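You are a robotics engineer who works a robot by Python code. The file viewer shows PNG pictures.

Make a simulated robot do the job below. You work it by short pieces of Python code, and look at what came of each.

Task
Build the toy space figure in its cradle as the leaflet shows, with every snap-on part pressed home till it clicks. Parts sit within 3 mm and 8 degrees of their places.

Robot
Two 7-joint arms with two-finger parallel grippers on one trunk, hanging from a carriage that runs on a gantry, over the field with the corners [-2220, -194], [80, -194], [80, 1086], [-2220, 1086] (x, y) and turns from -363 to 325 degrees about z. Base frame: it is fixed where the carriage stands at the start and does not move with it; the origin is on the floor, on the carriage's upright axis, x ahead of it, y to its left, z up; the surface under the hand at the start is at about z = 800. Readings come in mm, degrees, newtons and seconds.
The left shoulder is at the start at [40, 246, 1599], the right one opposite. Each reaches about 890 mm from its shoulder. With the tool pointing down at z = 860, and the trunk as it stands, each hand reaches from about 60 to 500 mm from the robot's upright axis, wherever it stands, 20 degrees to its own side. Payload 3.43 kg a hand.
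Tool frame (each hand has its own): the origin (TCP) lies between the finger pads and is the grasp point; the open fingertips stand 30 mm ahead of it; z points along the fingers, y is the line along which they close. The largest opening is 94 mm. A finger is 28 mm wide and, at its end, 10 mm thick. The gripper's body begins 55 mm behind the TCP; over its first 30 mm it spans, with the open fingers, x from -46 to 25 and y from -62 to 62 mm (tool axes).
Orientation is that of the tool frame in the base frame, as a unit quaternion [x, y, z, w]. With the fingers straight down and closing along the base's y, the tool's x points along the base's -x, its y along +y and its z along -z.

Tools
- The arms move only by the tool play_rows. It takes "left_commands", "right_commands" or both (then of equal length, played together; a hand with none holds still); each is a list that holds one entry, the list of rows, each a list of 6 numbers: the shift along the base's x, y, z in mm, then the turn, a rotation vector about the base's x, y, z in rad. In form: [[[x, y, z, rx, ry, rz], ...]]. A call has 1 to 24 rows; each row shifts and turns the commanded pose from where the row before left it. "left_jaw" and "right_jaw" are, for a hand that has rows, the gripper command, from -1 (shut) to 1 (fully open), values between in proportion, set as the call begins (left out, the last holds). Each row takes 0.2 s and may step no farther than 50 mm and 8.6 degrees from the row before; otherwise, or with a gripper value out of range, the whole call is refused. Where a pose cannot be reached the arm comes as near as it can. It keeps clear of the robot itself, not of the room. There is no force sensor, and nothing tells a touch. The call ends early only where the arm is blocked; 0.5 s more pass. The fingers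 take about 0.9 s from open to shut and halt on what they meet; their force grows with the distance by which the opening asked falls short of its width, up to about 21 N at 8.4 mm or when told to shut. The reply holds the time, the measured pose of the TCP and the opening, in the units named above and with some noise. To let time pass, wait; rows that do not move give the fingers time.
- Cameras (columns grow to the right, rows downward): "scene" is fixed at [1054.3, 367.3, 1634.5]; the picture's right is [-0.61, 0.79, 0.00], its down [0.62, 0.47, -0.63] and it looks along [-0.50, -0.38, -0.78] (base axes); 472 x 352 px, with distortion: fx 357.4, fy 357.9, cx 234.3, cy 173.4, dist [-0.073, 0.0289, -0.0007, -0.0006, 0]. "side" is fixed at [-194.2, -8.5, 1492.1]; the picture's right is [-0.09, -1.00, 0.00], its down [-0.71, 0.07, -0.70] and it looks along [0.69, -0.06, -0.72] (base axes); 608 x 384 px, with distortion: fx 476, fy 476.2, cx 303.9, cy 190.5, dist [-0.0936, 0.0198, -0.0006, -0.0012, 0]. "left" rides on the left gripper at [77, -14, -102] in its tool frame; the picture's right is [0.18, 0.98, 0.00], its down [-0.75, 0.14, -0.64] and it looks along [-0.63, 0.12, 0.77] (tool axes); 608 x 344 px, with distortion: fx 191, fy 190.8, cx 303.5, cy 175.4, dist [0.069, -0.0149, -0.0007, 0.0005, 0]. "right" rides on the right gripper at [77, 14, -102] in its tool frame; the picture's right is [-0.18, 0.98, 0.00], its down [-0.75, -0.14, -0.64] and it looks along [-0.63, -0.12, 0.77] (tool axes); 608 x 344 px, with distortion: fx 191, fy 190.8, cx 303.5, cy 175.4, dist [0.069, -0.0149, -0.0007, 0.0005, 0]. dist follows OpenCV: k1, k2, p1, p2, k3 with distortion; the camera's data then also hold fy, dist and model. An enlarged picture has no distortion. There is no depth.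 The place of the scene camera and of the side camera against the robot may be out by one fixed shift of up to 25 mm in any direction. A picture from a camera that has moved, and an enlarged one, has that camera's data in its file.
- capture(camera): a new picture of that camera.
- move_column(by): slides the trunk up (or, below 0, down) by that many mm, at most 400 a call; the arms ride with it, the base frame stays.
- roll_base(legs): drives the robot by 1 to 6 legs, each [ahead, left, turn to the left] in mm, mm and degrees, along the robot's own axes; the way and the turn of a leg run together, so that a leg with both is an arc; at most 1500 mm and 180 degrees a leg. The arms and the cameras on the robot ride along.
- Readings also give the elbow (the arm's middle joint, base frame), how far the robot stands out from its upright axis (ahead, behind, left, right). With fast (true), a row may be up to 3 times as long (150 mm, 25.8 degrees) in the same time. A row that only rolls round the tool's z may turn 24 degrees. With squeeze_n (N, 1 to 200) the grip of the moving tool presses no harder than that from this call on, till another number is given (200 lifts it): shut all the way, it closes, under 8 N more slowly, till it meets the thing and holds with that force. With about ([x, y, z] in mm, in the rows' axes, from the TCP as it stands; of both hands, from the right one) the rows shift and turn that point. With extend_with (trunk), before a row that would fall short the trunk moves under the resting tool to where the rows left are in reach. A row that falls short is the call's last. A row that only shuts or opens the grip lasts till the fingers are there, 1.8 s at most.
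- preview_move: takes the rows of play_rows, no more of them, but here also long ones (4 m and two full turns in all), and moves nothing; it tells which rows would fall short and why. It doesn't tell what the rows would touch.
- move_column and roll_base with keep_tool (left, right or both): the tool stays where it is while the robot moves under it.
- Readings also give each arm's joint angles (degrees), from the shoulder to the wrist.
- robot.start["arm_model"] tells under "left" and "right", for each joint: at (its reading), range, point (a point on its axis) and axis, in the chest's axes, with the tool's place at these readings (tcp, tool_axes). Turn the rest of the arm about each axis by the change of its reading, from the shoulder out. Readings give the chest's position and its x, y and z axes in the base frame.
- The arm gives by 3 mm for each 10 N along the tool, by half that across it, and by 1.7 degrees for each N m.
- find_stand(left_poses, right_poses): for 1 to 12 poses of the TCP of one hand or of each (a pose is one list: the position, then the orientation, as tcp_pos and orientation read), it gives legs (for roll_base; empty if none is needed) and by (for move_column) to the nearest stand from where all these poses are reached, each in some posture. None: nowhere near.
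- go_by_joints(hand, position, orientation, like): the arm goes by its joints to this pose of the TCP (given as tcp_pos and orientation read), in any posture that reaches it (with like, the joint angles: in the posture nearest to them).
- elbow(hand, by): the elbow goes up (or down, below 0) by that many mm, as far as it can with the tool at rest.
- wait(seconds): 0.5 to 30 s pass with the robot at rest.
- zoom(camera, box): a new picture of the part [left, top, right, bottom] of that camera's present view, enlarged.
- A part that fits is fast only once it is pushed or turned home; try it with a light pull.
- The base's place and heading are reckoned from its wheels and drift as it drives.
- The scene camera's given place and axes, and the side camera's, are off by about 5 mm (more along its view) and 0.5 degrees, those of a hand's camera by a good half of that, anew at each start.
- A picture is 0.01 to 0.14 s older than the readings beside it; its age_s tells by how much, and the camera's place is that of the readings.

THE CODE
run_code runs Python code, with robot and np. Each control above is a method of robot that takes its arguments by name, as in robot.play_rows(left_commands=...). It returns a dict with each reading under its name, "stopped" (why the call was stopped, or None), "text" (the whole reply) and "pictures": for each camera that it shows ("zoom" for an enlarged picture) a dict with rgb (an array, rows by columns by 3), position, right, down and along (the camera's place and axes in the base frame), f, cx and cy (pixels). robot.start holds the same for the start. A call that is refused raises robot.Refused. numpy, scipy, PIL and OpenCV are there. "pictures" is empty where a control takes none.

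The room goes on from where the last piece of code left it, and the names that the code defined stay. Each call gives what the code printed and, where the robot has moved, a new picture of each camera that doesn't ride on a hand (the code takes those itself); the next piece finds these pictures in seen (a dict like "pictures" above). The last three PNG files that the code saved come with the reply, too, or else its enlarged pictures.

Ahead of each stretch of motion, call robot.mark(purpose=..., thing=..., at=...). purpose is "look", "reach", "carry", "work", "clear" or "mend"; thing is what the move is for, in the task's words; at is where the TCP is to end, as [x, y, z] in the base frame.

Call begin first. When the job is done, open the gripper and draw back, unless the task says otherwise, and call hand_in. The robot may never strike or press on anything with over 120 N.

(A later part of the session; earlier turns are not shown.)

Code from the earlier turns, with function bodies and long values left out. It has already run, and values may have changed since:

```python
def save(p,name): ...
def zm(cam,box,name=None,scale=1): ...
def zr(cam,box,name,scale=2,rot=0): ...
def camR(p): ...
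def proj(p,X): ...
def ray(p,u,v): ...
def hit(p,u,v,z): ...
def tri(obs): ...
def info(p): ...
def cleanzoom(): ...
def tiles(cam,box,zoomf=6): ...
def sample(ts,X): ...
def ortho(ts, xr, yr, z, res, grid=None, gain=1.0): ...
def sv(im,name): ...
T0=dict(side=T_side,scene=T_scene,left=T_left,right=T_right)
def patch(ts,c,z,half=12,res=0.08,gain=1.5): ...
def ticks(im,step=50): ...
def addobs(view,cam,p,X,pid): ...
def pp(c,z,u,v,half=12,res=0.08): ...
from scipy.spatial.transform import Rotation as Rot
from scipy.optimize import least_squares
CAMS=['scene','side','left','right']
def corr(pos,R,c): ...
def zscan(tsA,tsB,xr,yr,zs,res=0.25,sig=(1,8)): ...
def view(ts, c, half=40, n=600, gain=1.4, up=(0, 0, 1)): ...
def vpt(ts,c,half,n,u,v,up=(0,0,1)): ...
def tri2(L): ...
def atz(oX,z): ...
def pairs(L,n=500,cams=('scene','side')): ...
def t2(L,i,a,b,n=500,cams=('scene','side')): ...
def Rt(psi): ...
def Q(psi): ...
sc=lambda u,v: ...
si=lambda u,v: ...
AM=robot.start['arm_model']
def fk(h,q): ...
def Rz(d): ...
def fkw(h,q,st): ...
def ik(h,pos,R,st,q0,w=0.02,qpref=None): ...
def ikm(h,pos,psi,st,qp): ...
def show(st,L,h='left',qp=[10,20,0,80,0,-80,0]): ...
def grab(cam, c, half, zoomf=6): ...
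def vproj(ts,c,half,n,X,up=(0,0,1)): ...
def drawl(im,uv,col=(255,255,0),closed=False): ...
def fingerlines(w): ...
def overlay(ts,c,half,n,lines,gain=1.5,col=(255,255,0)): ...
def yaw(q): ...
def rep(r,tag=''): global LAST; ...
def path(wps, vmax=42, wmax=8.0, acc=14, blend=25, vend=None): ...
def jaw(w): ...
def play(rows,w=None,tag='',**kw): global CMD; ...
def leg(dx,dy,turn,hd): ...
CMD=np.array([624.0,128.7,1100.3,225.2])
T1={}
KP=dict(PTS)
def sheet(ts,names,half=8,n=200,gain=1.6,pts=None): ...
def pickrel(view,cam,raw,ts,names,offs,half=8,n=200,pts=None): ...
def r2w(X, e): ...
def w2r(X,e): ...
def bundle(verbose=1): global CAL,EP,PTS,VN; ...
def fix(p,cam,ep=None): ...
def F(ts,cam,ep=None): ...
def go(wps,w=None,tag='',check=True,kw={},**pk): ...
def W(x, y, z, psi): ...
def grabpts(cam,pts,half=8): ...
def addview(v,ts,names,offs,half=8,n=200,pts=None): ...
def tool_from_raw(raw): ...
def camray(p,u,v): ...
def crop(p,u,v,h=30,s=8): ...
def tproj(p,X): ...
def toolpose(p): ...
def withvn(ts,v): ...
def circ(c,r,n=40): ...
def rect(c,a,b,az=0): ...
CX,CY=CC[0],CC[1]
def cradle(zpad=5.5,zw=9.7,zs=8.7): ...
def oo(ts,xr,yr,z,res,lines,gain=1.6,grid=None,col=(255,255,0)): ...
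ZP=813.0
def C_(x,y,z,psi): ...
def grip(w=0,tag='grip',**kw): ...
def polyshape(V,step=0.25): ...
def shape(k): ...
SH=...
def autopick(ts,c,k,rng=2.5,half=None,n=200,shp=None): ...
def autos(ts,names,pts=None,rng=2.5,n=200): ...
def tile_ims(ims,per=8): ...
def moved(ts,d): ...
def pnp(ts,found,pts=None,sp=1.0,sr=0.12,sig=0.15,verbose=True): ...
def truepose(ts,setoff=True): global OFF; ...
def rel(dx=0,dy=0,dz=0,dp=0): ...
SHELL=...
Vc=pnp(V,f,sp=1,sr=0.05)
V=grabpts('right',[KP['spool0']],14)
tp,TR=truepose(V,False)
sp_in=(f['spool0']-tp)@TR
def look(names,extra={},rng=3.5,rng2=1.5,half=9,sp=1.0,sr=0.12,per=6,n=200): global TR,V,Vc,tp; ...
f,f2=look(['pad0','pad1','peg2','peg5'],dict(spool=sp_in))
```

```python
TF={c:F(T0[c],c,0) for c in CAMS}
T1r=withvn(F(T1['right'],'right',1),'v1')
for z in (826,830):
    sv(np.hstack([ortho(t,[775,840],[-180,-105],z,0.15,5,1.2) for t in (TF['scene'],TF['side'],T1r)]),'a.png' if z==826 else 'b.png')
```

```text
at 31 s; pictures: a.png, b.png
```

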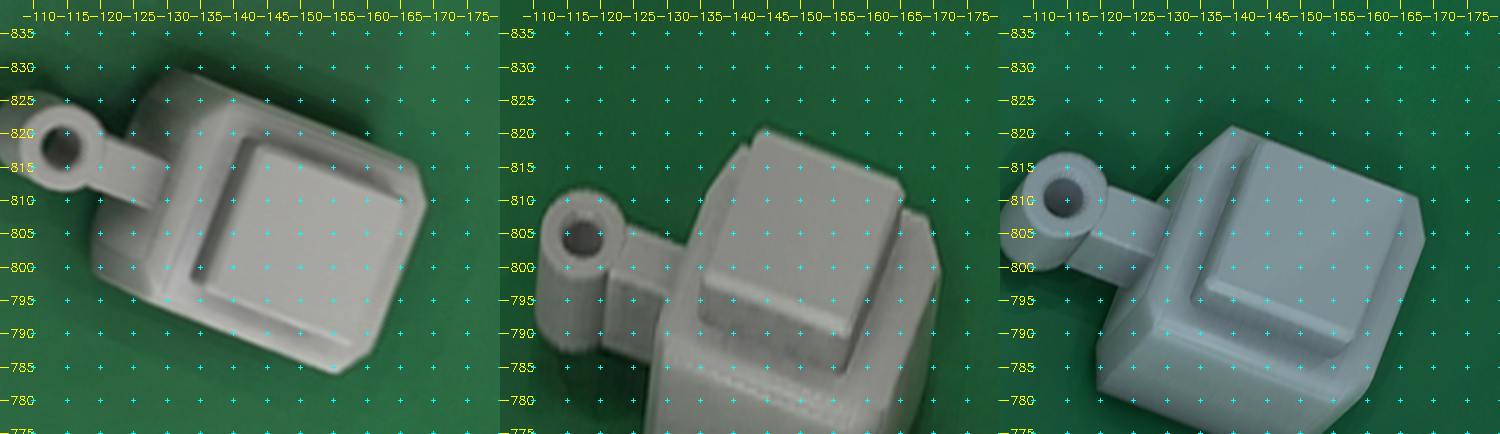

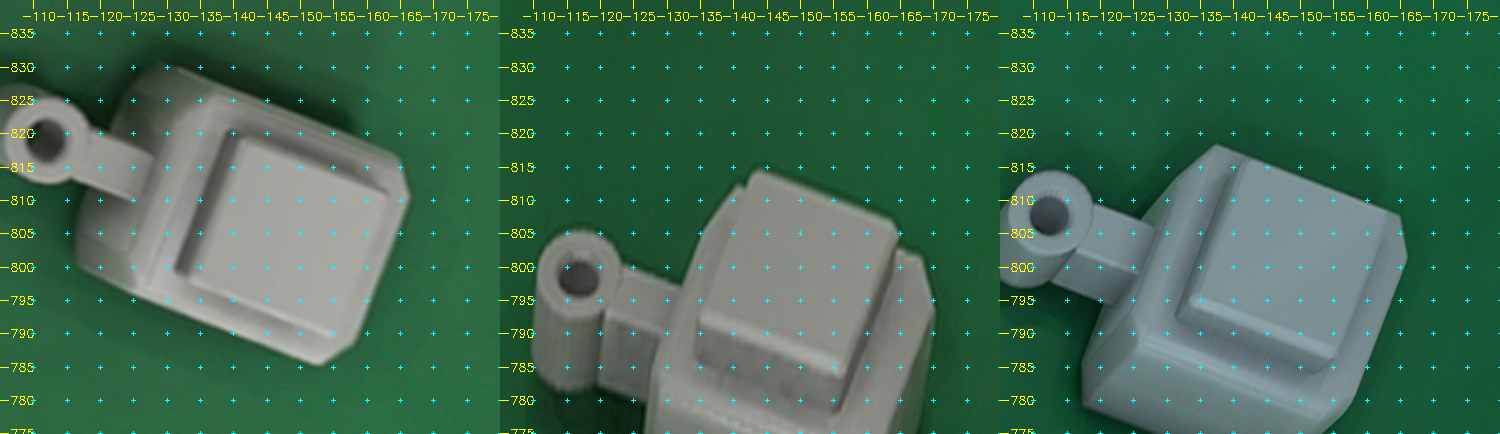

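```python
r=go([rel(0.3,0,-1.0)],tag='seat',acc=3)
robot.mark(purpose="clear",thing="spool",at=[569.5,-91,885])
r=grip(24,'open')
r=go([rel(0,0,20)],tag='up',acc=8)
OFF=np.array([0.9,-0.6,0.6,-0.2])
robot.mark(purpose="reach",thing="head",at=[803.4,-150.3,843])
r=go([C_(600,-98,886,170),C_(803.4,-150.3,886,68.5),C_(803.4,-150.3,868,68.5)],w=54,tag='to head')
SH['headring']=('c',6.5); SH['boss']=('r',22.6,22.6,68.5); KP['boss0']=np.array([803.6,-149.8,827.4])
f,f2=look(['headring0','boss0'],half=14,n=300)
save(zm('right',[200,40,400,200]),'b.png')
```

```text
seat t 31.9 stop None tcp [568.8, -89.0, 858.0] psi 179.89 tilt [ 0.11 -0.  ] w 18.7 | cmd [569.5 -91.9 858.9 179.8] 
    q [80.0, -12.9, 121.6, 118.3, 63.8, -24.2, -147.1] elb [479.9, 154.5, 1246.4] chest [77.2, 29.9, 1321.1] hd 45.3 L [357.5, 399.3, 792.8]
open t 32.9 stop None tcp [568.8, -89.1, 857.9] psi 179.89 tilt [ 0.11 -0.  ] w 24.0 | cmd [569.5 -91.9 858.9 179.8] 
    q [80.0, -12.9, 121.6, 118.3, 63.8, -24.2, -147.1] elb [479.9, 154.5, 1246.4] chest [77.2, 29.8, 1321.0] hd 45.3 L [357.4, 399.2, 792.7]
up t 34.0 stop None tcp [568.3, -92.0, 879.1] psi 179.89 tilt [ 0.11 -0.  ] w 24.0 | cmd [569.5 -91.9 878.9 179.8] 
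    q [81.9, -13.1, 119.8, 121.0, 66.0, -22.7, -149.7] elb [480.9, 153.0, 1255.0] chest [77.1, 30.0, 1321.0] hd 45.3 L [357.3, 399.4, 792.7]
to head t 37.9 stop None tcp [803.5, -150.3, 866.8] psi 68.24 tilt [0.13 0.22] w 53.8 | cmd [ 804.3 -150.9  868.6   68.3] 
    q [90.0, 25.2, 131.2, 70.5, 50.5, 12.4, -33.4] elb [608.8, -20.9, 1304.3] chest [77.9, 30.8, 1323.7] hd 45.3 L [357.4, 399.3, 792.8]
true tcp [ 802.63 -150.71  868.08] psi 68.32 tilt [0.09 0.13] OFF [ 1.67 -0.19  0.52 -0.02]
pnp shift [-0.64  0.34 -2.66] turn [ 0.03 -0.   -0.05] res {'headring0': 0.17, 'boss0': 0.21}
true tcp [ 801.94 -150.27  865.38] psi 68.27 tilt [0.09 0.17] OFF [ 2.36 -0.63  3.22  0.03]
at 38 s; pictures: scene, side, a.png, b.png
```

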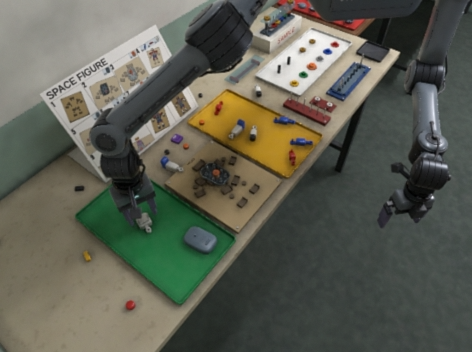

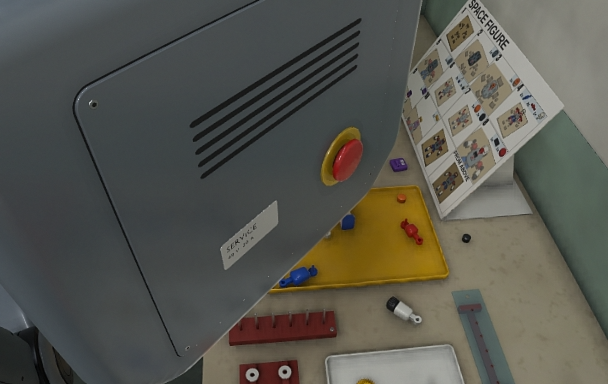

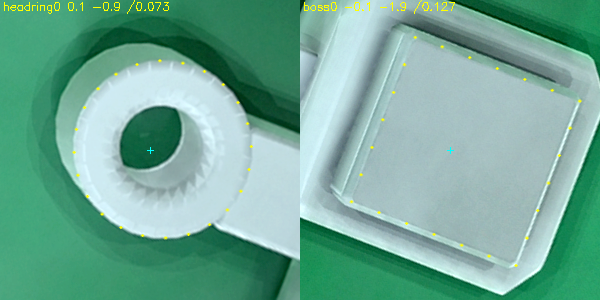

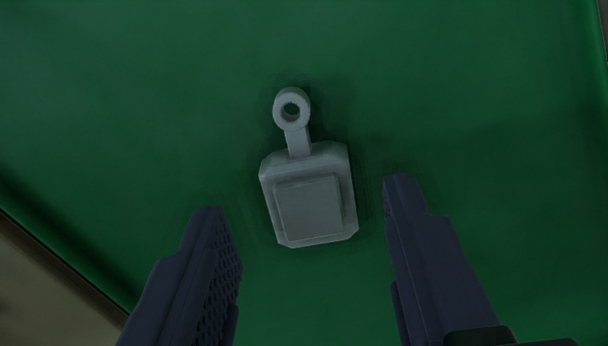

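```python
OFF=np.array([1.5,-0.5,1.0,0.0])
r=go([C_(803.4,-150.3,842.9,68.5)],tag='down',acc=6,vmax=12)
r=grip(0)
V=grabpts('right',[KP['headring0']],12); tp,TR=truepose(V,False)
f,ims=autos(V,['headring0'],rng=3.5,n=300); hr_in=(f['headring0']-tp)@TR; print(f,'ring in hand',hr_in)
sv(ims[0],'a.png')
```

```text
down t 38.9 stop None tcp [805.7, -151.3, 842.4] psi 68.40 tilt [0.13 0.22] w 53.8 | cmd [ 804.9 -150.8  843.9   68.5] 
    q [84.5, 25.7, 131.6, 65.2, 51.8, 10.5, -29.6] elb [602.9, -25.5, 1276.8] chest [76.2, 29.2, 1324.5] hd 45.3 L [357.3, 399.5, 792.7]
grip t 39.9 stop None tcp [805.7, -151.7, 842.5] psi 68.40 tilt [0.19 0.13] w 32.9 | cmd [ 804.9 -150.8  843.9   68.5] 
    q [84.5, 25.7, 131.6, 65.3, 51.8, 10.5, -29.7] elb [602.9, -25.5, 1276.8] chest [76.3, 29.1, 1324.5] hd 45.3 L [357.4, 399.3, 792.7]
true tcp [ 803.79 -151.89  843.18] psi 68.45 tilt [0.03 0.09] OFF [1.11 1.09 0.72 0.05]
{'headring0': array([ 816.43590288, -120.46681495,  818.75230766])} ring in hand [33.82988698  0.22847369 24.48032372]
at 40 s; pictures: scene, side, a.png
```

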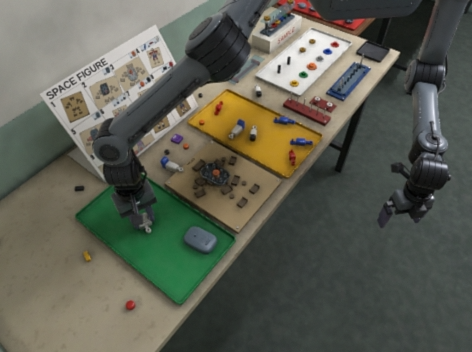

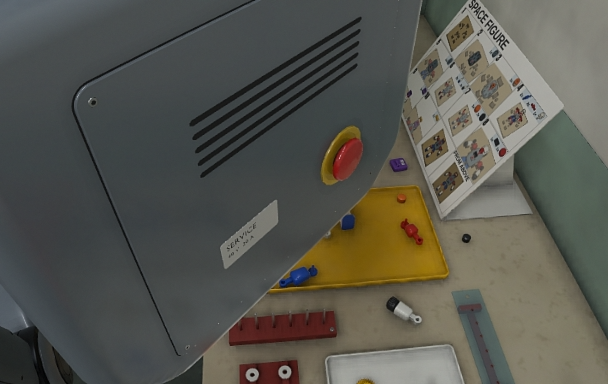

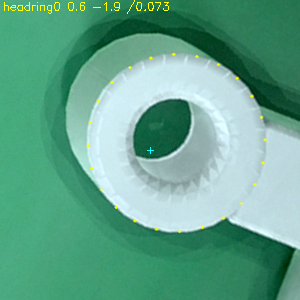

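```python
hr_in[2]=24.1
OFF=np.array([0.2,-0.4,0.8,-0.1])
robot.mark(purpose="carry",thing="head",at=[569.3,-158,856])
r=go([C_(803.8,-151.5,884,68.5),C_(569.3,-158,884,90),C_(569.3,-158,871,90)],tag='carry')
f,f2=look(['peg2','peg3','peg4','peg5','pad3'],dict(ring=hr_in))
print('error',f2['ring']-KP['peg0'])
save(zm('right',[200,20,400,160]),'b.png')
```

```text
carry t 42.3 stop None tcp [569.7, -155.9, 871.3] psi 90.00 tilt [0.08 0.24] w 32.9 | cmd [ 569.5 -158.4  871.8   89.9] 
    q [86.7, 4.1, 127.3, 119.9, 58.4, -20.6, -74.0] elb [553.0, 91.6, 1283.1] chest [77.2, 30.1, 1322.7] hd 45.3 L [357.3, 399.5, 792.8]
code35:24: RuntimeWarning: invalid value encountered in divide
  m=np.linalg.norm(a*N[None,:,1,None]+b*N[None,:,0,None],axis=-1); return (m/(m+sc)).mean(1)
true tcp [ 568.84 -157.79  871.1 ] psi 89.97 tilt [0.07 0.13] OFF [ 0.66 -0.61  0.7  -0.07]
pnp shift [ 2.6   1.87 -0.24] turn [ 0.04  0.07 -2.44] res {'peg2': 0.76, 'peg3': 1.95, 'peg4': 3.38, 'peg5': 4.7, 'pad3': 1.32}
true tcp [ 568.04 -155.04  870.83] psi 87.52 tilt [0.01 0.18] OFF [ 1.46 -3.36  0.97  2.38]
ring world [ 569.86 -120.92  846.83] in hand [34.09  0.34 24.11]
error [ 0.36228872  3.22867699 12.32925884]
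at 42 s; pictures: scene, side, a.png, b.png
```

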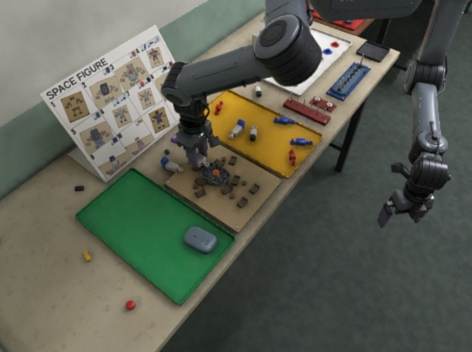

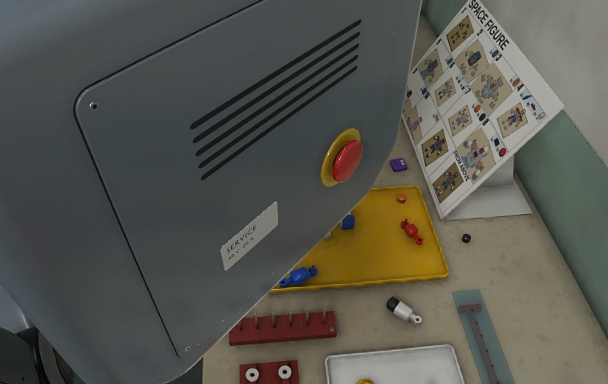

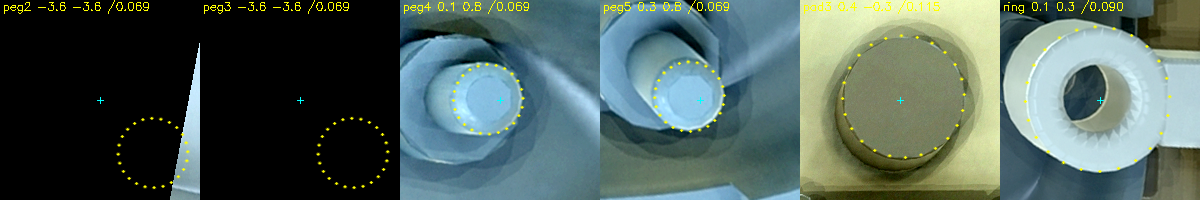

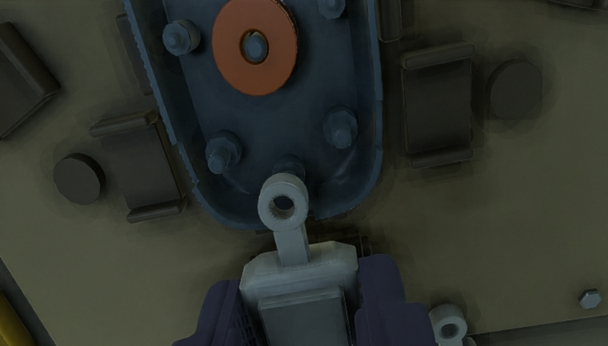

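```python
def inview(p0,X,m=6):
    uv=proj(p0,np.array([X+[i*m,j*m,0] for i in(-1,1) for j in(-1,1)])); return uv.min()>1 and uv[:,0].max()<606 and uv[:,1].max()<342 and (X-p0['position'])@p0['along']>0
def look(names,free=[],extra={},rng=3.0,rng2=1.5,half=9,sp=1.0,sr=0.12,per=8,n=200):
    global V,Vc,tp,TR
    p0=fix(robot.capture(camera='right')['pictures']['right'],'right'); t0,R0=toolpose(p0)
    names=[k for k in names if inview(p0,KP[k])]; free=[k for k in free if inview(p0,KP[k],4)]
    V=grabpts('right',[KP[k] for k in names+free]+[t0+R0@v for v in extra.values()],half+3)
    f,ims=autos(V,names,rng=rng,n=n)
    truepose(V,False); Vc=pnp(V,f,sp=sp,sr=sr) if names else V; tp,TR=truepose(Vc,False)
    f1,ims1=autos(Vc,free,rng=rng2+0.5,n=n)
    for k in free: print(k,f1[k].round(2),'moved',(f1[k]-KP[k])[:2].round(2))
    H={k:tp+TR@v for k,v in extra.items()}
    f2,ims2=autos(Vc,list(H),H,rng=rng2,n=n)
    for k in H: print(k,'world',f2[k].round(2),'in hand',((f2[k]-tp)@TR).round(2))
    sv(tile_ims(ims+ims1+ims2,per),'a.png')
    return f1,f2
f1,f2=look(['pad2','pad3','screw1','screw3'],['peg1','peg4','peg5'],dict(ring=hr_in))
```

```text
true tcp [ 568.84 -157.79  871.1 ] psi 89.97 tilt [0.07 0.13] OFF [ 0.66 -0.61  0.7  -0.07]
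pnp shift [-0.09  0.32 -0.35] turn [ 0.01  0.07 -0.01] res {'pad2': 0.1, 'pad3': 0.09, 'screw1': 0.14, 'screw3': 0.15}
true tcp [ 568.61 -157.46  870.77] psi 89.96 tilt [-0.    0.14] OFF [ 0.89 -0.94  1.03 -0.06]
peg1 [569.41 -90.11 835.5 ] moved [-0.08  0.94]
peg4 [ 586.39 -112.89  834.5 ] moved [-0.2   1.26]
peg5 [ 552.47 -112.99  834.5 ] moved [0.08 1.16]
ring world [ 568.96 -123.29  846.75] in hand [34.11  0.33 24.11]
at 42 s; pictures: a.png
```

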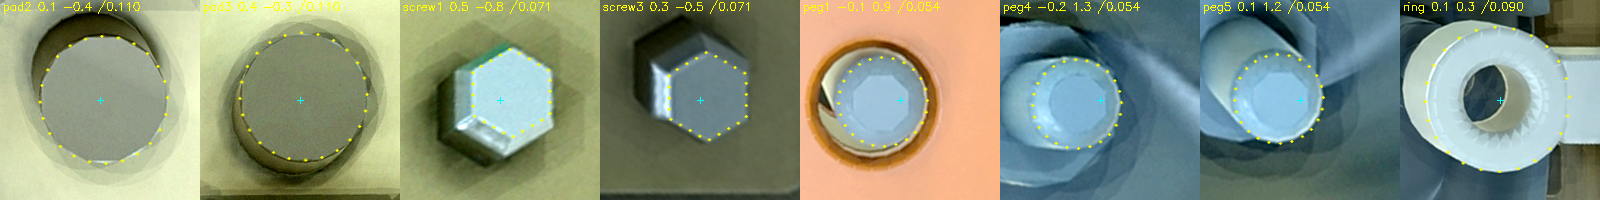

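```python
for i in range(6): KP['peg%d'%i]=KP['peg%d'%i]+[-0.07,1.1,0]
r=go([rel(0.8,0.3,-3),rel(0.8,0.3,-14.5)],tag='insert',acc=3,vmax=6)
f1,f2=look(['pad2','pad3','screw1','screw3'],['peg0','peg4','peg5'],dict(ring=hr_in))
sv(view(Vc,[570,-126,830],22,500,1.3),'b.png')
```

```text
insert t 43.7 stop None tcp [570.9, -156.1, 856.8] psi 89.84 tilt [0.08 0.24] w 32.9 | cmd [ 570.3 -158.1  857.3   89.9] 
    q [85.2, 4.8, 129.2, 117.6, 56.6, -21.4, -72.3] elb [552.6, 86.3, 1278.7] chest [77.3, 29.3, 1323.8] hd 45.3 L [357.2, 399.3, 792.6]
true tcp [ 571.05 -158.58  857.47] psi 89.99 tilt [0.06 0.09] OFF [-0.75  0.48 -0.17 -0.09]
pnp shift [-0.9   0.88 -0.45] turn [ 0.07  0.04 -0.05] res {'pad2': 0.02, 'pad3': 0.09, 'screw1': 0.09, 'screw3': 0.07}
true tcp [ 570.01 -157.57  856.94] psi 89.94 tilt [0.02 0.15] OFF [ 0.29 -0.53  0.36 -0.04]
peg0 [ 570.2  -123.29  834.5 ] moved [ 0.78 -0.24]
peg4 [ 587.04 -113.25  834.5 ] moved [ 0.52 -0.2 ]
peg5 [ 553.12 -113.63  834.5 ] moved [ 0.8  -0.58]
ring world [ 570.41 -123.51  832.93] in hand [33.99  0.35 24.1 ]
at 44 s; pictures: scene, side, a.png, b.png
```

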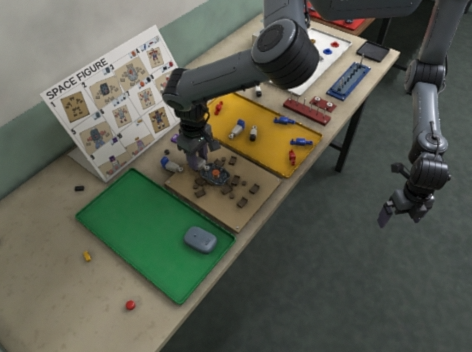

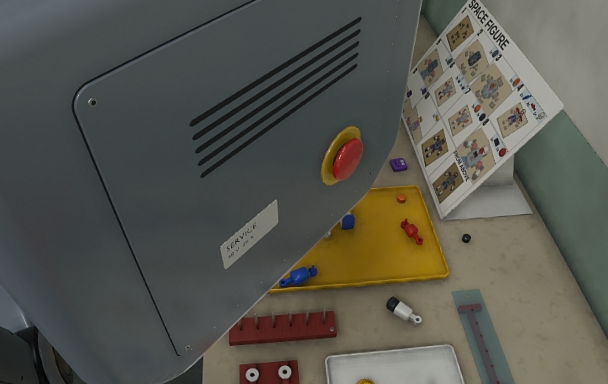

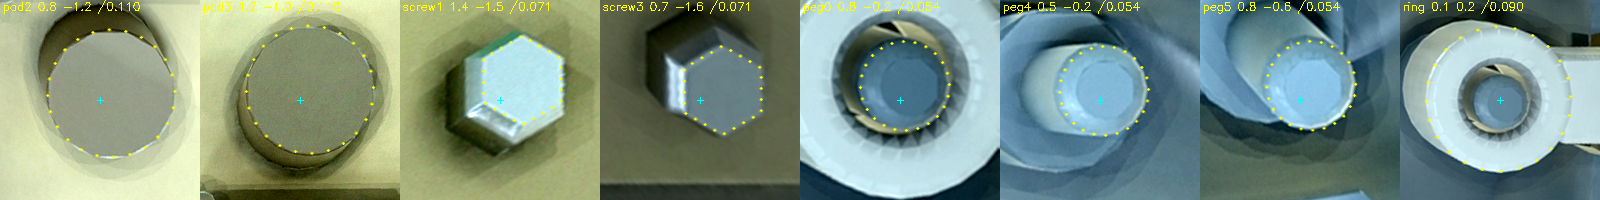

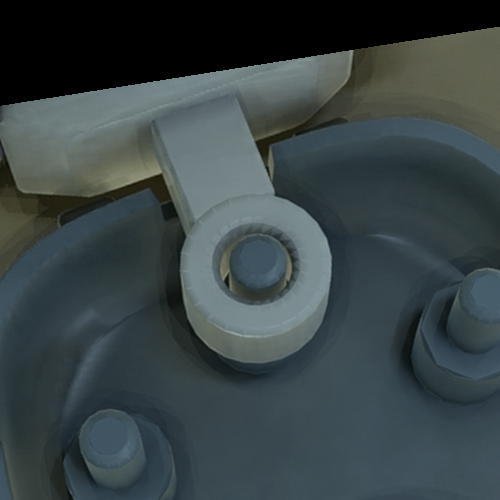

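```python
TFold=None
def rebase(L,i,a,b,n=500):
    return t2(L,i,a,b,n)
# re-find limb features in the frozen calibration
SH.update(tip=('c',2.1),disc=('c',7.9))
for k in ['uA','uB','tA','tB']:
    pass
sv(np.hstack([ortho(TF[c],[210,420],[-110,90],816,0.25,10,1.3) for c in ('side','scene')]),'a.png')
def ikn(pos,psi,st):
    best=None
    for j3 in (0,35):
      for j7 in (-120,0,120):
        q0=np.array([0,10,j3,80,0,-60,j7],float); qq=np.array([0,10,0,80,0,-60,0.])
        q,e=ik('right',np.array(pos,float),Rt(psi),st,q0,qpref=qq); c=e*100+np.linalg.norm((q-qq)[:6])
        if best is None or c<best[2]: best=(q,e,c)
    return best[:2]
st=(77,30,45.3,1500)
for n,pos,psi in [('tA',[307,28,845],119),('tB',[256,-68,845],114),('th1',[594,-25,858],252),('th2',[546,-25,858],288),('uA',[368,45,842],218),('uB',[335,-272,842],199),('ua+',[618,-113,856],180),('front',[754,8,838],97),('sA',[390,-153,842],180),('sB',[612,-213,842],85),('fB',[172,-222,838],220),('fa+',[644,-88,856],250),('kB',[311,-376,833],180)]:
    q,e=ikn(pos,psi,st); print(n,q.round(0),round(e,1),fkw('right',q,st)[2][3].round(0))
```

```text
tA [-34.  14. -25. 102.   7. -66. 128.] 0.0 [ 217. -277. 1208.]
tB [-51.  12. -18. 107.  12. -55. 122.] 0.0 [ 153. -326. 1266.]
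th1 [ -8.  -3.  29.  85.  -4. -77. -51.] 0.0 [ 264. -126. 1160.]
th2 [-15.  -6.  25.  92.  -5. -76. -84.] 0.0 [ 224. -142. 1166.]
uA [-29.   8. -14.  99.  -1. -69.  25.] 0.0 [ 214. -242. 1191.]
uB [-62.  13.  17.  99. -27. -36.  46.] 0.0 [ 149. -371. 1319.]
ua+ [ -5.  -4.  45.  83.  -5. -77.   6.] 0.0 [ 274. -122. 1160.]
front [ 22.  14.  26.  39.  -6. -65. 105.] 0.0 [ 453.  -79. 1209.]
sA [-47.   9.  15. 103. -29. -53.  65.] 0.0 [ 165. -317. 1252.]
sB [ -4.  -2.  60.  78. -10. -74.  89.] 0.0 [ 284. -132. 1160.]
fB [-65.  25. -24. 100.  15. -32.  29.] 0.0 [ 181. -399. 1342.]
fa+ [ -2.  -0.  41.  78.  -6. -76. -60.] 0.0 [ 302. -121. 1161.]
kB [-65.  13.  24.  87. -30. -22.  58.] 0.0 [ 145. -380. 1336.]
at 44 s; pictures: a.png
```

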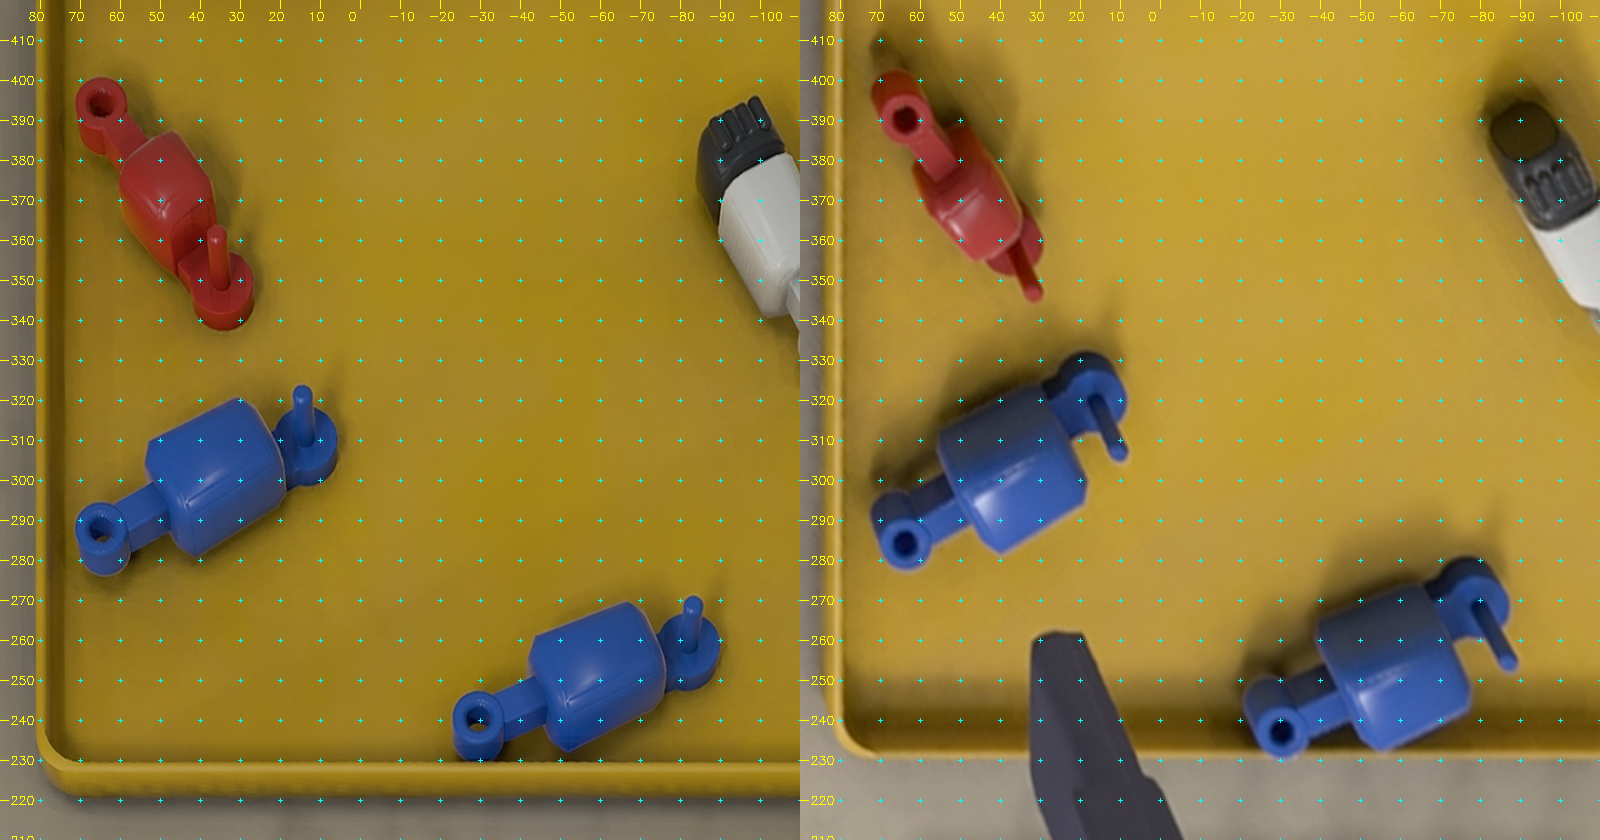

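```python
for i in range(6): KP['peg%d'%i]=np.array([570.15,-92.35,ZP])+list(SHELL.values())[i]
r=go([rel(0,0,-0.6)],tag='seat',acc=3)
robot.mark(purpose="clear",thing="head",at=[570,-158,1030])
r=grip(44,'open')
r=robot.move_column(by=176); CMD[2]+=176; rep(r,'column')
G=grab('side',[570,-110,830],75)
sv(view(G,[570,-110,830],75,800,1.5),'a.png')
```

```text
seat t 44.2 stop None tcp [570.5, -156.5, 856.3] psi 90.00 tilt [0.08 0.24] w 32.9 | cmd [ 570.3 -158.1  856.7   89.9] 
    q [85.1, 4.8, 129.3, 117.6, 56.6, -21.6, -72.4] elb [551.6, 85.2, 1273.8] chest [77.4, 29.3, 1323.8] hd 45.3 L [357.6, 399.4, 792.8]
open t 45.2 stop None tcp [570.4, -156.5, 856.3] psi 89.84 tilt [0.   0.16] w 44.2 | cmd [ 570.3 -158.1  856.7   89.9] 
    q [85.1, 4.8, 129.2, 117.6, 56.6, -21.5, -72.3] elb [553.7, 84.5, 1276.4] chest [77.4, 29.3, 1323.8] hd 45.3 L [357.4, 399.3, 792.7]
column t 47.9 stop None tcp [570.3, -156.0, 1032.3] psi 89.84 tilt [0.   0.16] w 44.2 | cmd [ 570.3 -158.1 1032.7   89.9] 
    q [85.4, 4.9, 129.3, 117.7, 56.4, -21.4, -72.5] elb [554.5, 86.3, 1452.7] chest [78.1, 30.1, 1499.2] hd 45.3 L [356.4, 398.6, 967.5]
at 48 s; pictures: scene, side, a.png
```

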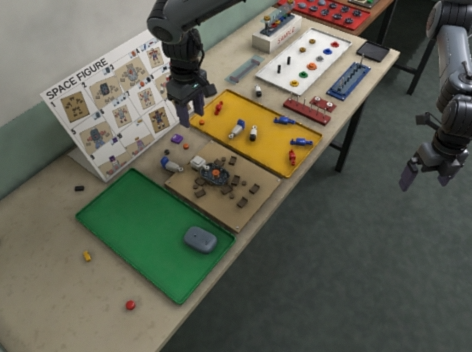

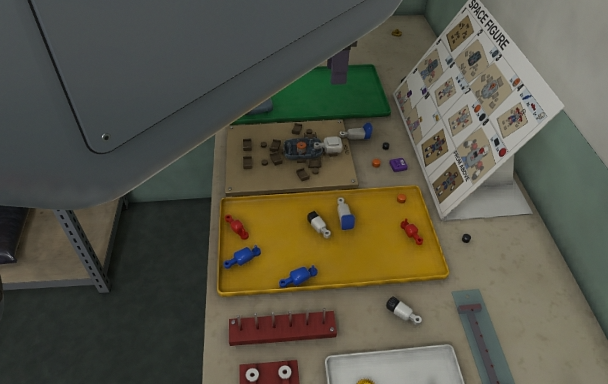

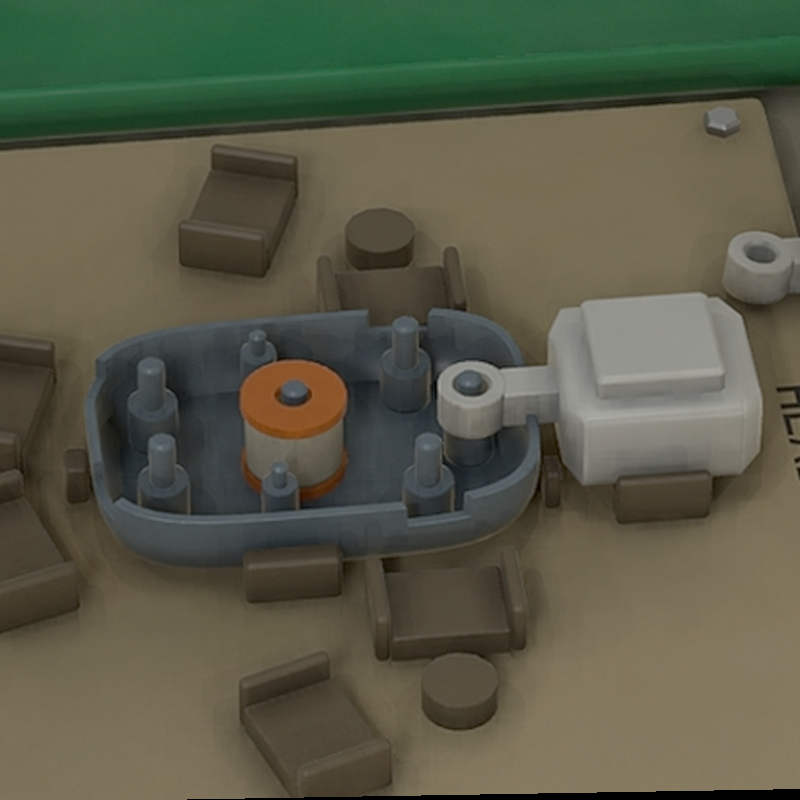

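```python
def dirv(a): return np.array([np.cos(np.radians(a)),np.sin(np.radians(a)),0])
gA=KP['tAring0']-38*dirv(119.3); print(gA)
st=(77.5,30,45.3,1499.5)
q1,e=ikn([gA[0],gA[1],950],119.3,st); print(q1.round(1),e)
q0=np.array(LAST['right_joint angles'])
for t in np.linspace(0,1,11):
    p,R,pts=fkw('right',q0+(q1-q0)*t,st); print(p.round(0),R[:,2].round(2),pts[3].round(0))
for psi in (119.3,):
    rows=path([C_(gA[0],gA[1],880,psi)]); print(robot.preview_move(right_commands=[rows])['text'])
```

```text
[304.86948948  31.42246722 818.71034658]
[-36.3  22.8 -26.5 123.1  -5.5 -81.1 145.8] 0.007476333630566619
[ 571. -156. 1032.] [ 0.  0. -1.] [ 552.   85. 1453.]
[ 608. -330. 1095.] [ 0.16 -0.4  -0.9 ] [ 551.   62. 1391.]
[ 657. -439. 1214.] [ 0.33 -0.69 -0.64] [ 540.   33. 1336.]
[ 722. -460. 1348.] [ 0.54 -0.77 -0.33] [ 5.210e+02 -1.000e+00  1.287e+03]
[ 793. -393. 1448.] [ 0.75 -0.65 -0.09] [ 495.  -39. 1246.]
[ 849. -263. 1477.] [ 0.92 -0.38 -0.01] [ 462.  -80. 1214.]
[ 863. -111. 1422.] [ 0.99 -0.07 -0.13] [ 424. -125. 1191.]
[ 815.   18. 1299.] [ 0.91  0.17 -0.39] [ 382. -172. 1180.]
[ 695.   91. 1147.] [ 0.68  0.26 -0.69] [ 336. -220. 1181.]
[ 517.   93. 1017.] [ 0.35  0.19 -0.92] [ 291. -269. 1196.]
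[305.  31. 950.] [-0.  0. -1.] [ 248. -316. 1227.]
right hand would fall short: row 7, 8, 9, 10, 11, 12 (row 7: joint 2, 3 at its end (1 is at the shoulder); short by 25.0 mm and 2.0 degrees; another posture of the arm reaches the last pose; with extend_with the robot looks for a place from which the rows are in reach)
at 48 s; pictures: scene, side
```

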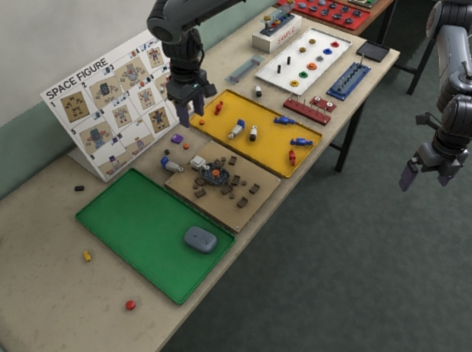

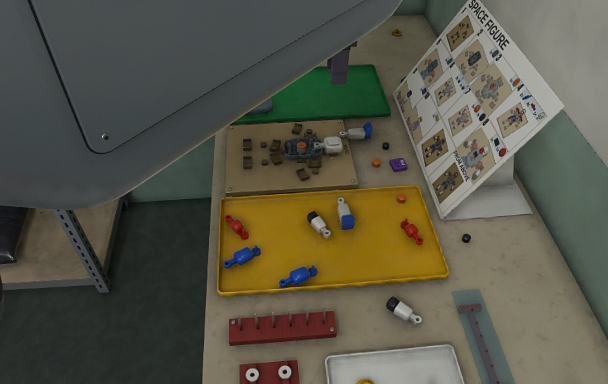

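```python
OFF=np.array([0.8,-0.5,0.6,-0.1])
robot.mark(purpose="reach",thing="thigh",at=[305,31.4,846])
r=go([C_(500,-105,910,100)],w=38,tag='way')
r=robot.elbow(hand='right',by=-260); rep(r,'elbow'); print(r['text'][:300])
```

```text
way t 49.8 stop None tcp [500.8, -103.5, 908.6] psi 99.98 tilt [ 0.09 -0.07] w 38.0 | cmd [ 500.8 -105.5  910.6   99.9] 
    q [67.8, -11.0, 138.5, 107.2, 42.9, -35.0, -55.3] elb [460.0, 132.0, 1348.4] chest [78.2, 30.1, 1498.8] hd 45.3 L [356.5, 398.7, 967.9]
elbow t 50.9 stop None tcp [501.3, -103.2, 909.0] psi 99.98 tilt [ 0.09 -0.07] w 38.0 | cmd [ 500.8 -105.5  910.6   99.9] 
    q [55.7, -22.2, 121.1, 106.1, 53.4, -42.0, -43.5] elb [389.4, 142.8, 1300.5] chest [77.2, 29.7, 1498.8] hd 45.3 L [358.4, 399.5, 967.9]
t: 50.9
left_tcp_pos: [358.4, 399.5, 967.9]
left_orientation: [-0.385, 0.923, 0.0, 0.0]
left_width: 94.1
left_joint angles: [10.1, -4.4, -23.5, 81.7, 0.3, -92.8, 23.6]
left_elbow: [20.5, 267.9, 1169.9]
right_tcp_pos: [501.3, -103.2, 909.0]
right_orientation: [0.643, 0.766, 0.0, 0.001]
right_width: 3
at 51 s; pictures: scene, side
```

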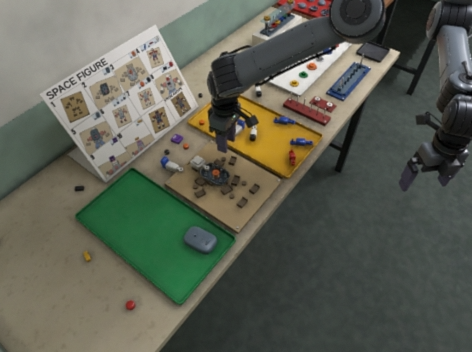

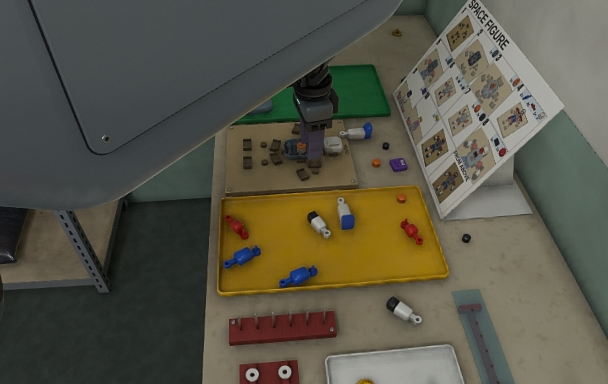

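```python
print(r['text'][-400:])
rg=np.array(AM['right']['range'])
def ikfree(pos,R,st,q0,extra=None):
    def f(q):
        p,Rr,pts=fkw('right',q,st)
        o=[p-pos,Rot.from_matrix(Rr@R.T).as_rotvec()*300,(q-q0)*0.002]
        if extra: o.append([extra(q,pts)])
        return np.concatenate(o)
    return least_squares(f,q0).x
def sweep(pos,psi,st,q0,step=-12,n=14):
    q=np.array(q0,float); pos=np.array(pos,float); R=Rt(psi)
    q=ikfree(pos,R,st,q)
    for i in range(n):
        print('  ',q.round(0),fkw('right',q,st)[2][3].round(0),'X' if ((q<rg[:,0])|(q>rg[:,1])).any() else '')
        t=q[2]+step; q=ikfree(pos,R,st,q,lambda q,pts:(q[2]-t))
q0=LAST['right_joint angles']
for pos,psi in [((500,-105,910),100),((500,-200,900),130),((660,-150,900),100)]:
    print(pos,psi); sweep(pos,psi,st,q0,n=12)
q1,e=ikn([gA[0],gA[1],930],119.3,st)
for t in np.linspace(0,1,11):
    p,R,pts=fkw('right',np.array(q0)+(q1-q0)*t,st); print(p.round(0),R[:,2].round(2),pts[3].round(0))
```

```text
.7, -22.2, 121.1, 106.1, 53.4, -42.0, -43.5]
right_elbow: [389.4, 142.8, 1300.5]
right hand out of reach, approached as far as the arm can: row 1
trunk travel left (down, up): [-653.0, 128.0]
robot x, y, heading: [76.8, 30.5, 45.3]
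stands out: [510.0, 94.0, 308.0, 443.0]
chest position: [77.2, 29.7, 1498.8]
chest axes: [[0.7038, 0.7104, 0.0002], [-0.7104, 0.7038, -0.0001], [-0.0002, -0.0001, 1.0]]
(500, -105, 910) 100
   [ 56. -22. 121. 106.  54. -42. -44.] [ 390.  140. 1303.] 
   [ 46. -27. 109. 105.  59. -47. -37.] [ 347.  132. 1274.] X
   [ 37. -30.  97. 105.  64. -52. -30.] [ 310.  115. 1250.] X
   [ 28. -31.  85. 104.  67. -57. -23.] [ 278.   91. 1229.] X
   [ 18. -31.  73. 104.  70. -62. -16.] [ 250.   62. 1211.] X
   [  9. -29.  61. 104.  70. -67.  -7.] [ 225.   27. 1195.] X
   [ -1. -26.  49. 104.  68. -73.   6.] [ 201.  -16. 1184.] X
   [-15. -21.  37. 107.  44. -80.  41.] [ 165.  -83. 1181.] 
   [-18. -19.  34. 108.  38. -81.  50.] [ 161. -104. 1181.] 
   [-18. -18.  33. 108.  40. -81.  50.] [ 162. -107. 1181.] 
   [-18. -18.  32. 108.  40. -81.  49.] [ 162. -108. 1181.] 
   [-18. -18.  32. 108.  40. -81.  49.] [ 162. -108. 1181.] 
(500, -200, 900) 130
   [ 41. -14. 112. 101.  64. -53. -79.] [ 392.   71. 1237.] 
   [ 31. -18. 100. 100.  67. -60. -69.] [ 345.   56. 1212.] 
   [ 21. -20.  88. 100.  68. -66. -58.] [ 302.   33. 1194.] 
   [ 11. -22.  76. 101.  64. -73. -44.] [ 259.    2. 1181.] 
   [ -4. -23.  64. 104.  37. -79.  -7.] [ 198.  -45. 1177.] X
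   [ -8. -23.  60. 105.  27. -81.   6.] [ 183.  -64. 1177.] 
   [ -9. -22.  59. 105.  28. -81.   5.] [ 183.  -66. 1177.] 
   [ -9. -22.  59. 105.  29. -81.   5.] [ 183.  -67. 1177.] 
   [ -9. -22.  59. 105.  29. -81.   5.] [ 183.  -67. 1177.] 
   [ -9. -22.  59. 105.  29. -81.   5.] [ 183.  -67. 1177.] 
   [ -9. -22.  59. 105.  29. -81.   5.] [ 183.  -67. 1177.] 
   [ -9. -22.  59. 105.  29. -81.   5.] [ 183.  -67. 1177.] 
(660, -150, 900) 100
   [ 55.   1. 113.  77.  61. -30. -42.] [ 495.   51. 1294.] 
   [ 47.  -2. 101.  76.  66. -39. -34.] [ 465.   45. 1262.] 
   [ 39.  -4.  89.  75.  69. -48. -26.] [ 436.   30. 1234.] 
   [ 30.  -4.  77.  74.  70. -57. -16.] [ 409.    8. 1210.] 
   [ 22.  -4.  65.  75.  69. -67.  -5.] [ 383.  -21. 1189.] 
   [ 12.  -2.  53.  78.  58. -77.  16.] [ 349.  -61. 1171.] 
   [  3.  -2.  48.  83.  33. -83.  45.] [ 319.  -96. 1162.] 
   [  3.  -1.  47.  83.  34. -83.  45.] [ 319.  -97. 1162.] 
   [  3.  -1.  47.  83.  34. -83.  45.] [ 320.  -97. 1162.] 
   [  3.  -1.  47.  83.  34. -83.  45.] [ 320.  -97. 1162.] 
   [  3.  -1.  47.  83.  34. -83.  45.] [ 320.  -97. 1162.] 
   [  3.  -1.  47.  83.  34. -83.  45.] [ 320.  -97. 1162.] 
[ 501. -103.  910.] [ 0. -0. -1.] [ 389.  141. 1304.]
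[ 596. -210.  960.] [ 0.23 -0.2  -0.95] [ 393.  105. 1265.]
[ 682. -275. 1038.] [ 0.44 -0.33 -0.84] [ 391.   64. 1232.]
[ 756. -285. 1121.] [ 0.62 -0.37 -0.7 ] [ 384.   20. 1204.]
[ 809. -243. 1185.] [ 0.75 -0.3  -0.59] [ 371.  -27. 1184.]
[ 832. -161. 1210.] [ 0.82 -0.16 -0.55] [ 355.  -74. 1170.]
[ 815.  -63. 1190.] [ 0.81  0.   -0.59] [ 336. -122. 1164.]
[ 749.   25. 1130.] [ 0.7   0.13 -0.7 ] [ 314. -171. 1166.]
[ 635.   78. 1048.] [ 0.51  0.18 -0.84] [ 292. -219. 1176.]
[482.  81. 972.] [ 0.26  0.13 -0.96] [ 270. -267. 1195.]
[305.  31. 930.] [-0.  0. -1.] [ 251. -312. 1224.]
at 51 s; pictures: none, as the robot has not moved
```

```python
sweep((560,-160,895),115,st,q0,n=8)
robot.mark(purpose="mend",thing="elbow posture for the thigh",at=[560,-160,895])
r=go([C_(560,-160,895,115)],tag='out')
r=robot.elbow(hand='right',by=-200); rep(r,'elbow')
```

```text
[ 49. -10. 114.  94.  60. -42. -60.] [ 431.   83. 1267.] 
   [ 40. -14. 102.  93.  65. -49. -52.] [ 391.   72. 1238.] 
   [ 31. -16.  90.  92.  68. -57. -44.] [ 354.   52. 1212.] 
   [ 21. -17.  78.  92.  69. -64. -34.] [ 321.   25. 1192.] 
   [ 12. -16.  66.  93.  67. -71. -21.] [ 288.  -10. 1176.] 
   [ -1. -15.  54.  96.  49. -79.   7.] [ 245.  -59. 1166.] 
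   [ -7. -14.  50.  98.  31. -82.  28.] [ 224.  -87. 1165.] 
   [ -7. -14.  49.  98.  33. -82.  28.] [ 224.  -89. 1165.] 
out t 52.2 stop None tcp [561.5, -158.5, 896.1] psi 114.81 tilt [ 0.1  -0.06] w 38.0 | cmd [ 560.8 -160.5  895.6  114.9] 
    q [51.1, -9.1, 116.3, 93.9, 59.0, -40.3, -62.2] elb [439.3, 84.9, 1277.4] chest [77.1, 29.6, 1499.2] hd 45.3 L [358.2, 399.3, 967.7]
elbow t 53.6 stop None tcp [561.2, -158.0, 896.1] psi 114.75 tilt [0. 0.] w 38.0 | cmd [ 560.8 -160.5  895.6  114.9] 
    q [29.7, -16.5, 87.9, 92.1, 68.5, -57.1, -42.2] elb [349.9, 51.2, 1211.6] chest [77.6, 30.5, 1499.0] hd 45.3 L [358.4, 399.6, 967.7]
at 54 s; pictures: scene, side
```

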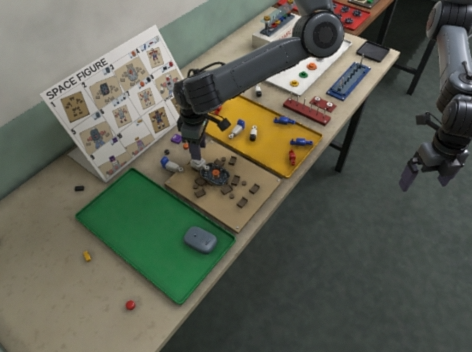

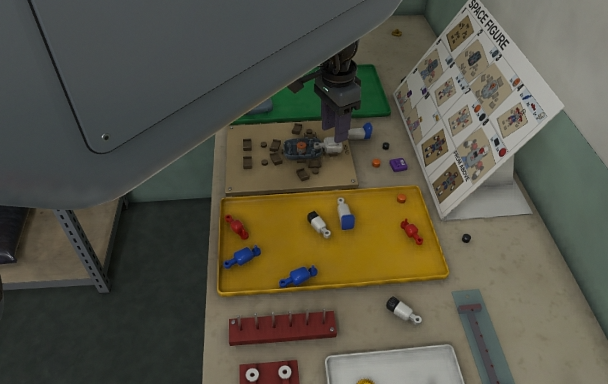

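```python
print(r['text'][330:620])
rows=path([C_(gA[0],gA[1],890,119.3),C_(gA[0],gA[1],868,119.3)]); print(robot.preview_move(right_commands=[rows])['text'])
```

```text
16.5, 87.9, 92.1, 68.5, -57.1, -42.2]
right_elbow: [349.9, 51.2, 1211.6]
right hand out of reach, approached as far as the arm can: row 1
trunk travel left (down, up): [-653.0, 128.0]
robot x, y, heading: [76.8, 30.5, 45.3]
stands out: [510.0, 94.0, 308.0, 528.0]
chest position: [77.6, 30.
right hand would fall short: row 6, 7, 8, 9, 10 (row 6: joint 2, 3 at its end (1 is at the shoulder); short by 15.0 mm and 0.0 degrees; another posture of the arm reaches the last pose; with extend_with the robot looks for a place from which the rows are in reach)
at 54 s; pictures: scene, side
```

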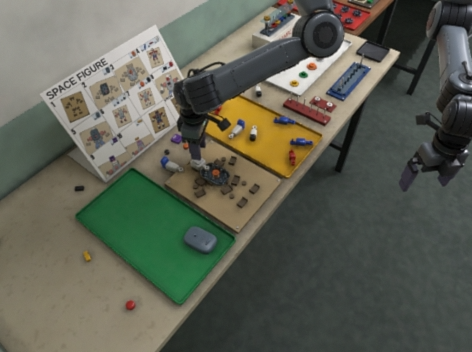

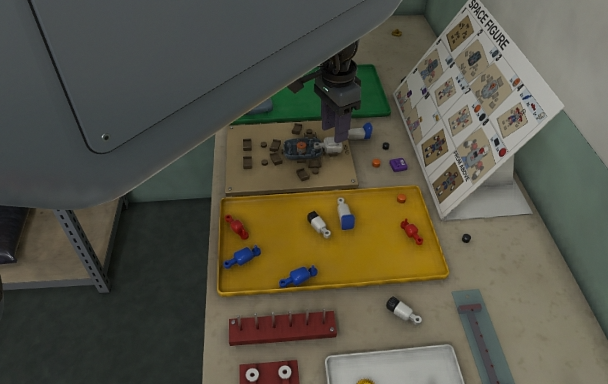

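```python
q0=np.array(LAST['right_joint angles'])
q1,e=ikn([gA[0],gA[1],915],119.3,st); print(q1.round(0))
for t in np.linspace(0,1,11):
    p,R,pts=fkw('right',q0+(q1-q0)*t,st); print(p.round(0),R[:,2].round(2),pts[3].round(0),(p+R@[77,14,-102]).round(0))
```

```text
[-35.  22. -28. 117.  -1. -76. 143.]
[ 562. -158.  896.] [ 0. -0. -1.] [ 350.   50. 1210.] [542. -83. 997.]
[ 635. -207.  940.] [ 0.17 -0.14 -0.98] [ 348.   16. 1193.] [ 606. -117. 1026.]
[ 698. -222.  989.] [ 0.33 -0.22 -0.92] [ 342.  -19. 1179.] [ 659. -125. 1063.]
[ 746. -204. 1032.] [ 0.46 -0.23 -0.86] [ 334.  -55. 1169.] [ 695. -105. 1098.]
[ 771. -158. 1059.] [ 0.55 -0.19 -0.81] [ 324.  -92. 1163.] [ 710.  -64. 1121.]
[ 768.  -96. 1064.] [ 0.59 -0.12 -0.8 ] [ 313. -128. 1161.] [ 699.   -9. 1127.]
[ 733.  -31. 1046.] [ 0.57 -0.03 -0.82] [ 300. -165. 1164.] [ 660.   48. 1116.]
[ 665.   24. 1011.] [ 0.49  0.04 -0.87] [ 287. -202. 1171.] [ 594.   95. 1091.]
[566.  57. 968.] [ 0.36  0.07 -0.93] [ 274. -238. 1183.] [ 505.  124. 1060.]
[442.  60. 932.] [ 0.19  0.06 -0.98] [ 261. -274. 1199.] [ 397.  128. 1032.]
[305.  31. 915.] [-0.  0. -1.] [ 250. -308. 1221.] [ 279.  105. 1017.]
at 54 s; pictures: none, as the robot has not moved
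```

```python
r=robot.elbow(hand='right',by=-48); rep(r,'elbow'); print(r['text'][380:520])
rows=path([C_(gA[0],gA[1],890,119.3),C_(gA[0],gA[1],868,119.3)]); print(robot.preview_move(right_commands=[rows])['text'])
```

```text
elbow t 54.0 stop None tcp [561.1, -158.2, 896.1] psi 114.75 tilt [ 0.1  -0.06] w 38.0 | cmd [ 560.8 -160.5  895.6  114.9] 
    q [29.7, -16.5, 88.0, 92.1, 68.4, -57.1, -42.2] elb [351.9, 49.0, 1209.2] chest [77.5, 30.4, 1499.0] hd 45.3 L [358.1, 399.5, 967.6]
w: [351.9, 49.0, 1209.2]
right hand out of reach, approached as far as the arm can: row 1
trunk travel left (down, up): [-653.0, 128.0]
robo
right hand would fall short: row 6, 7, 8, 9, 10 (row 6: joint 2, 3 at its end (1 is at the shoulder); short by 15.0 mm and 0.0 degrees; another posture of the arm reaches the last pose; with extend_with the robot looks for a place from which the rows are in reach)
at 54 s; pictures: scene, side
```

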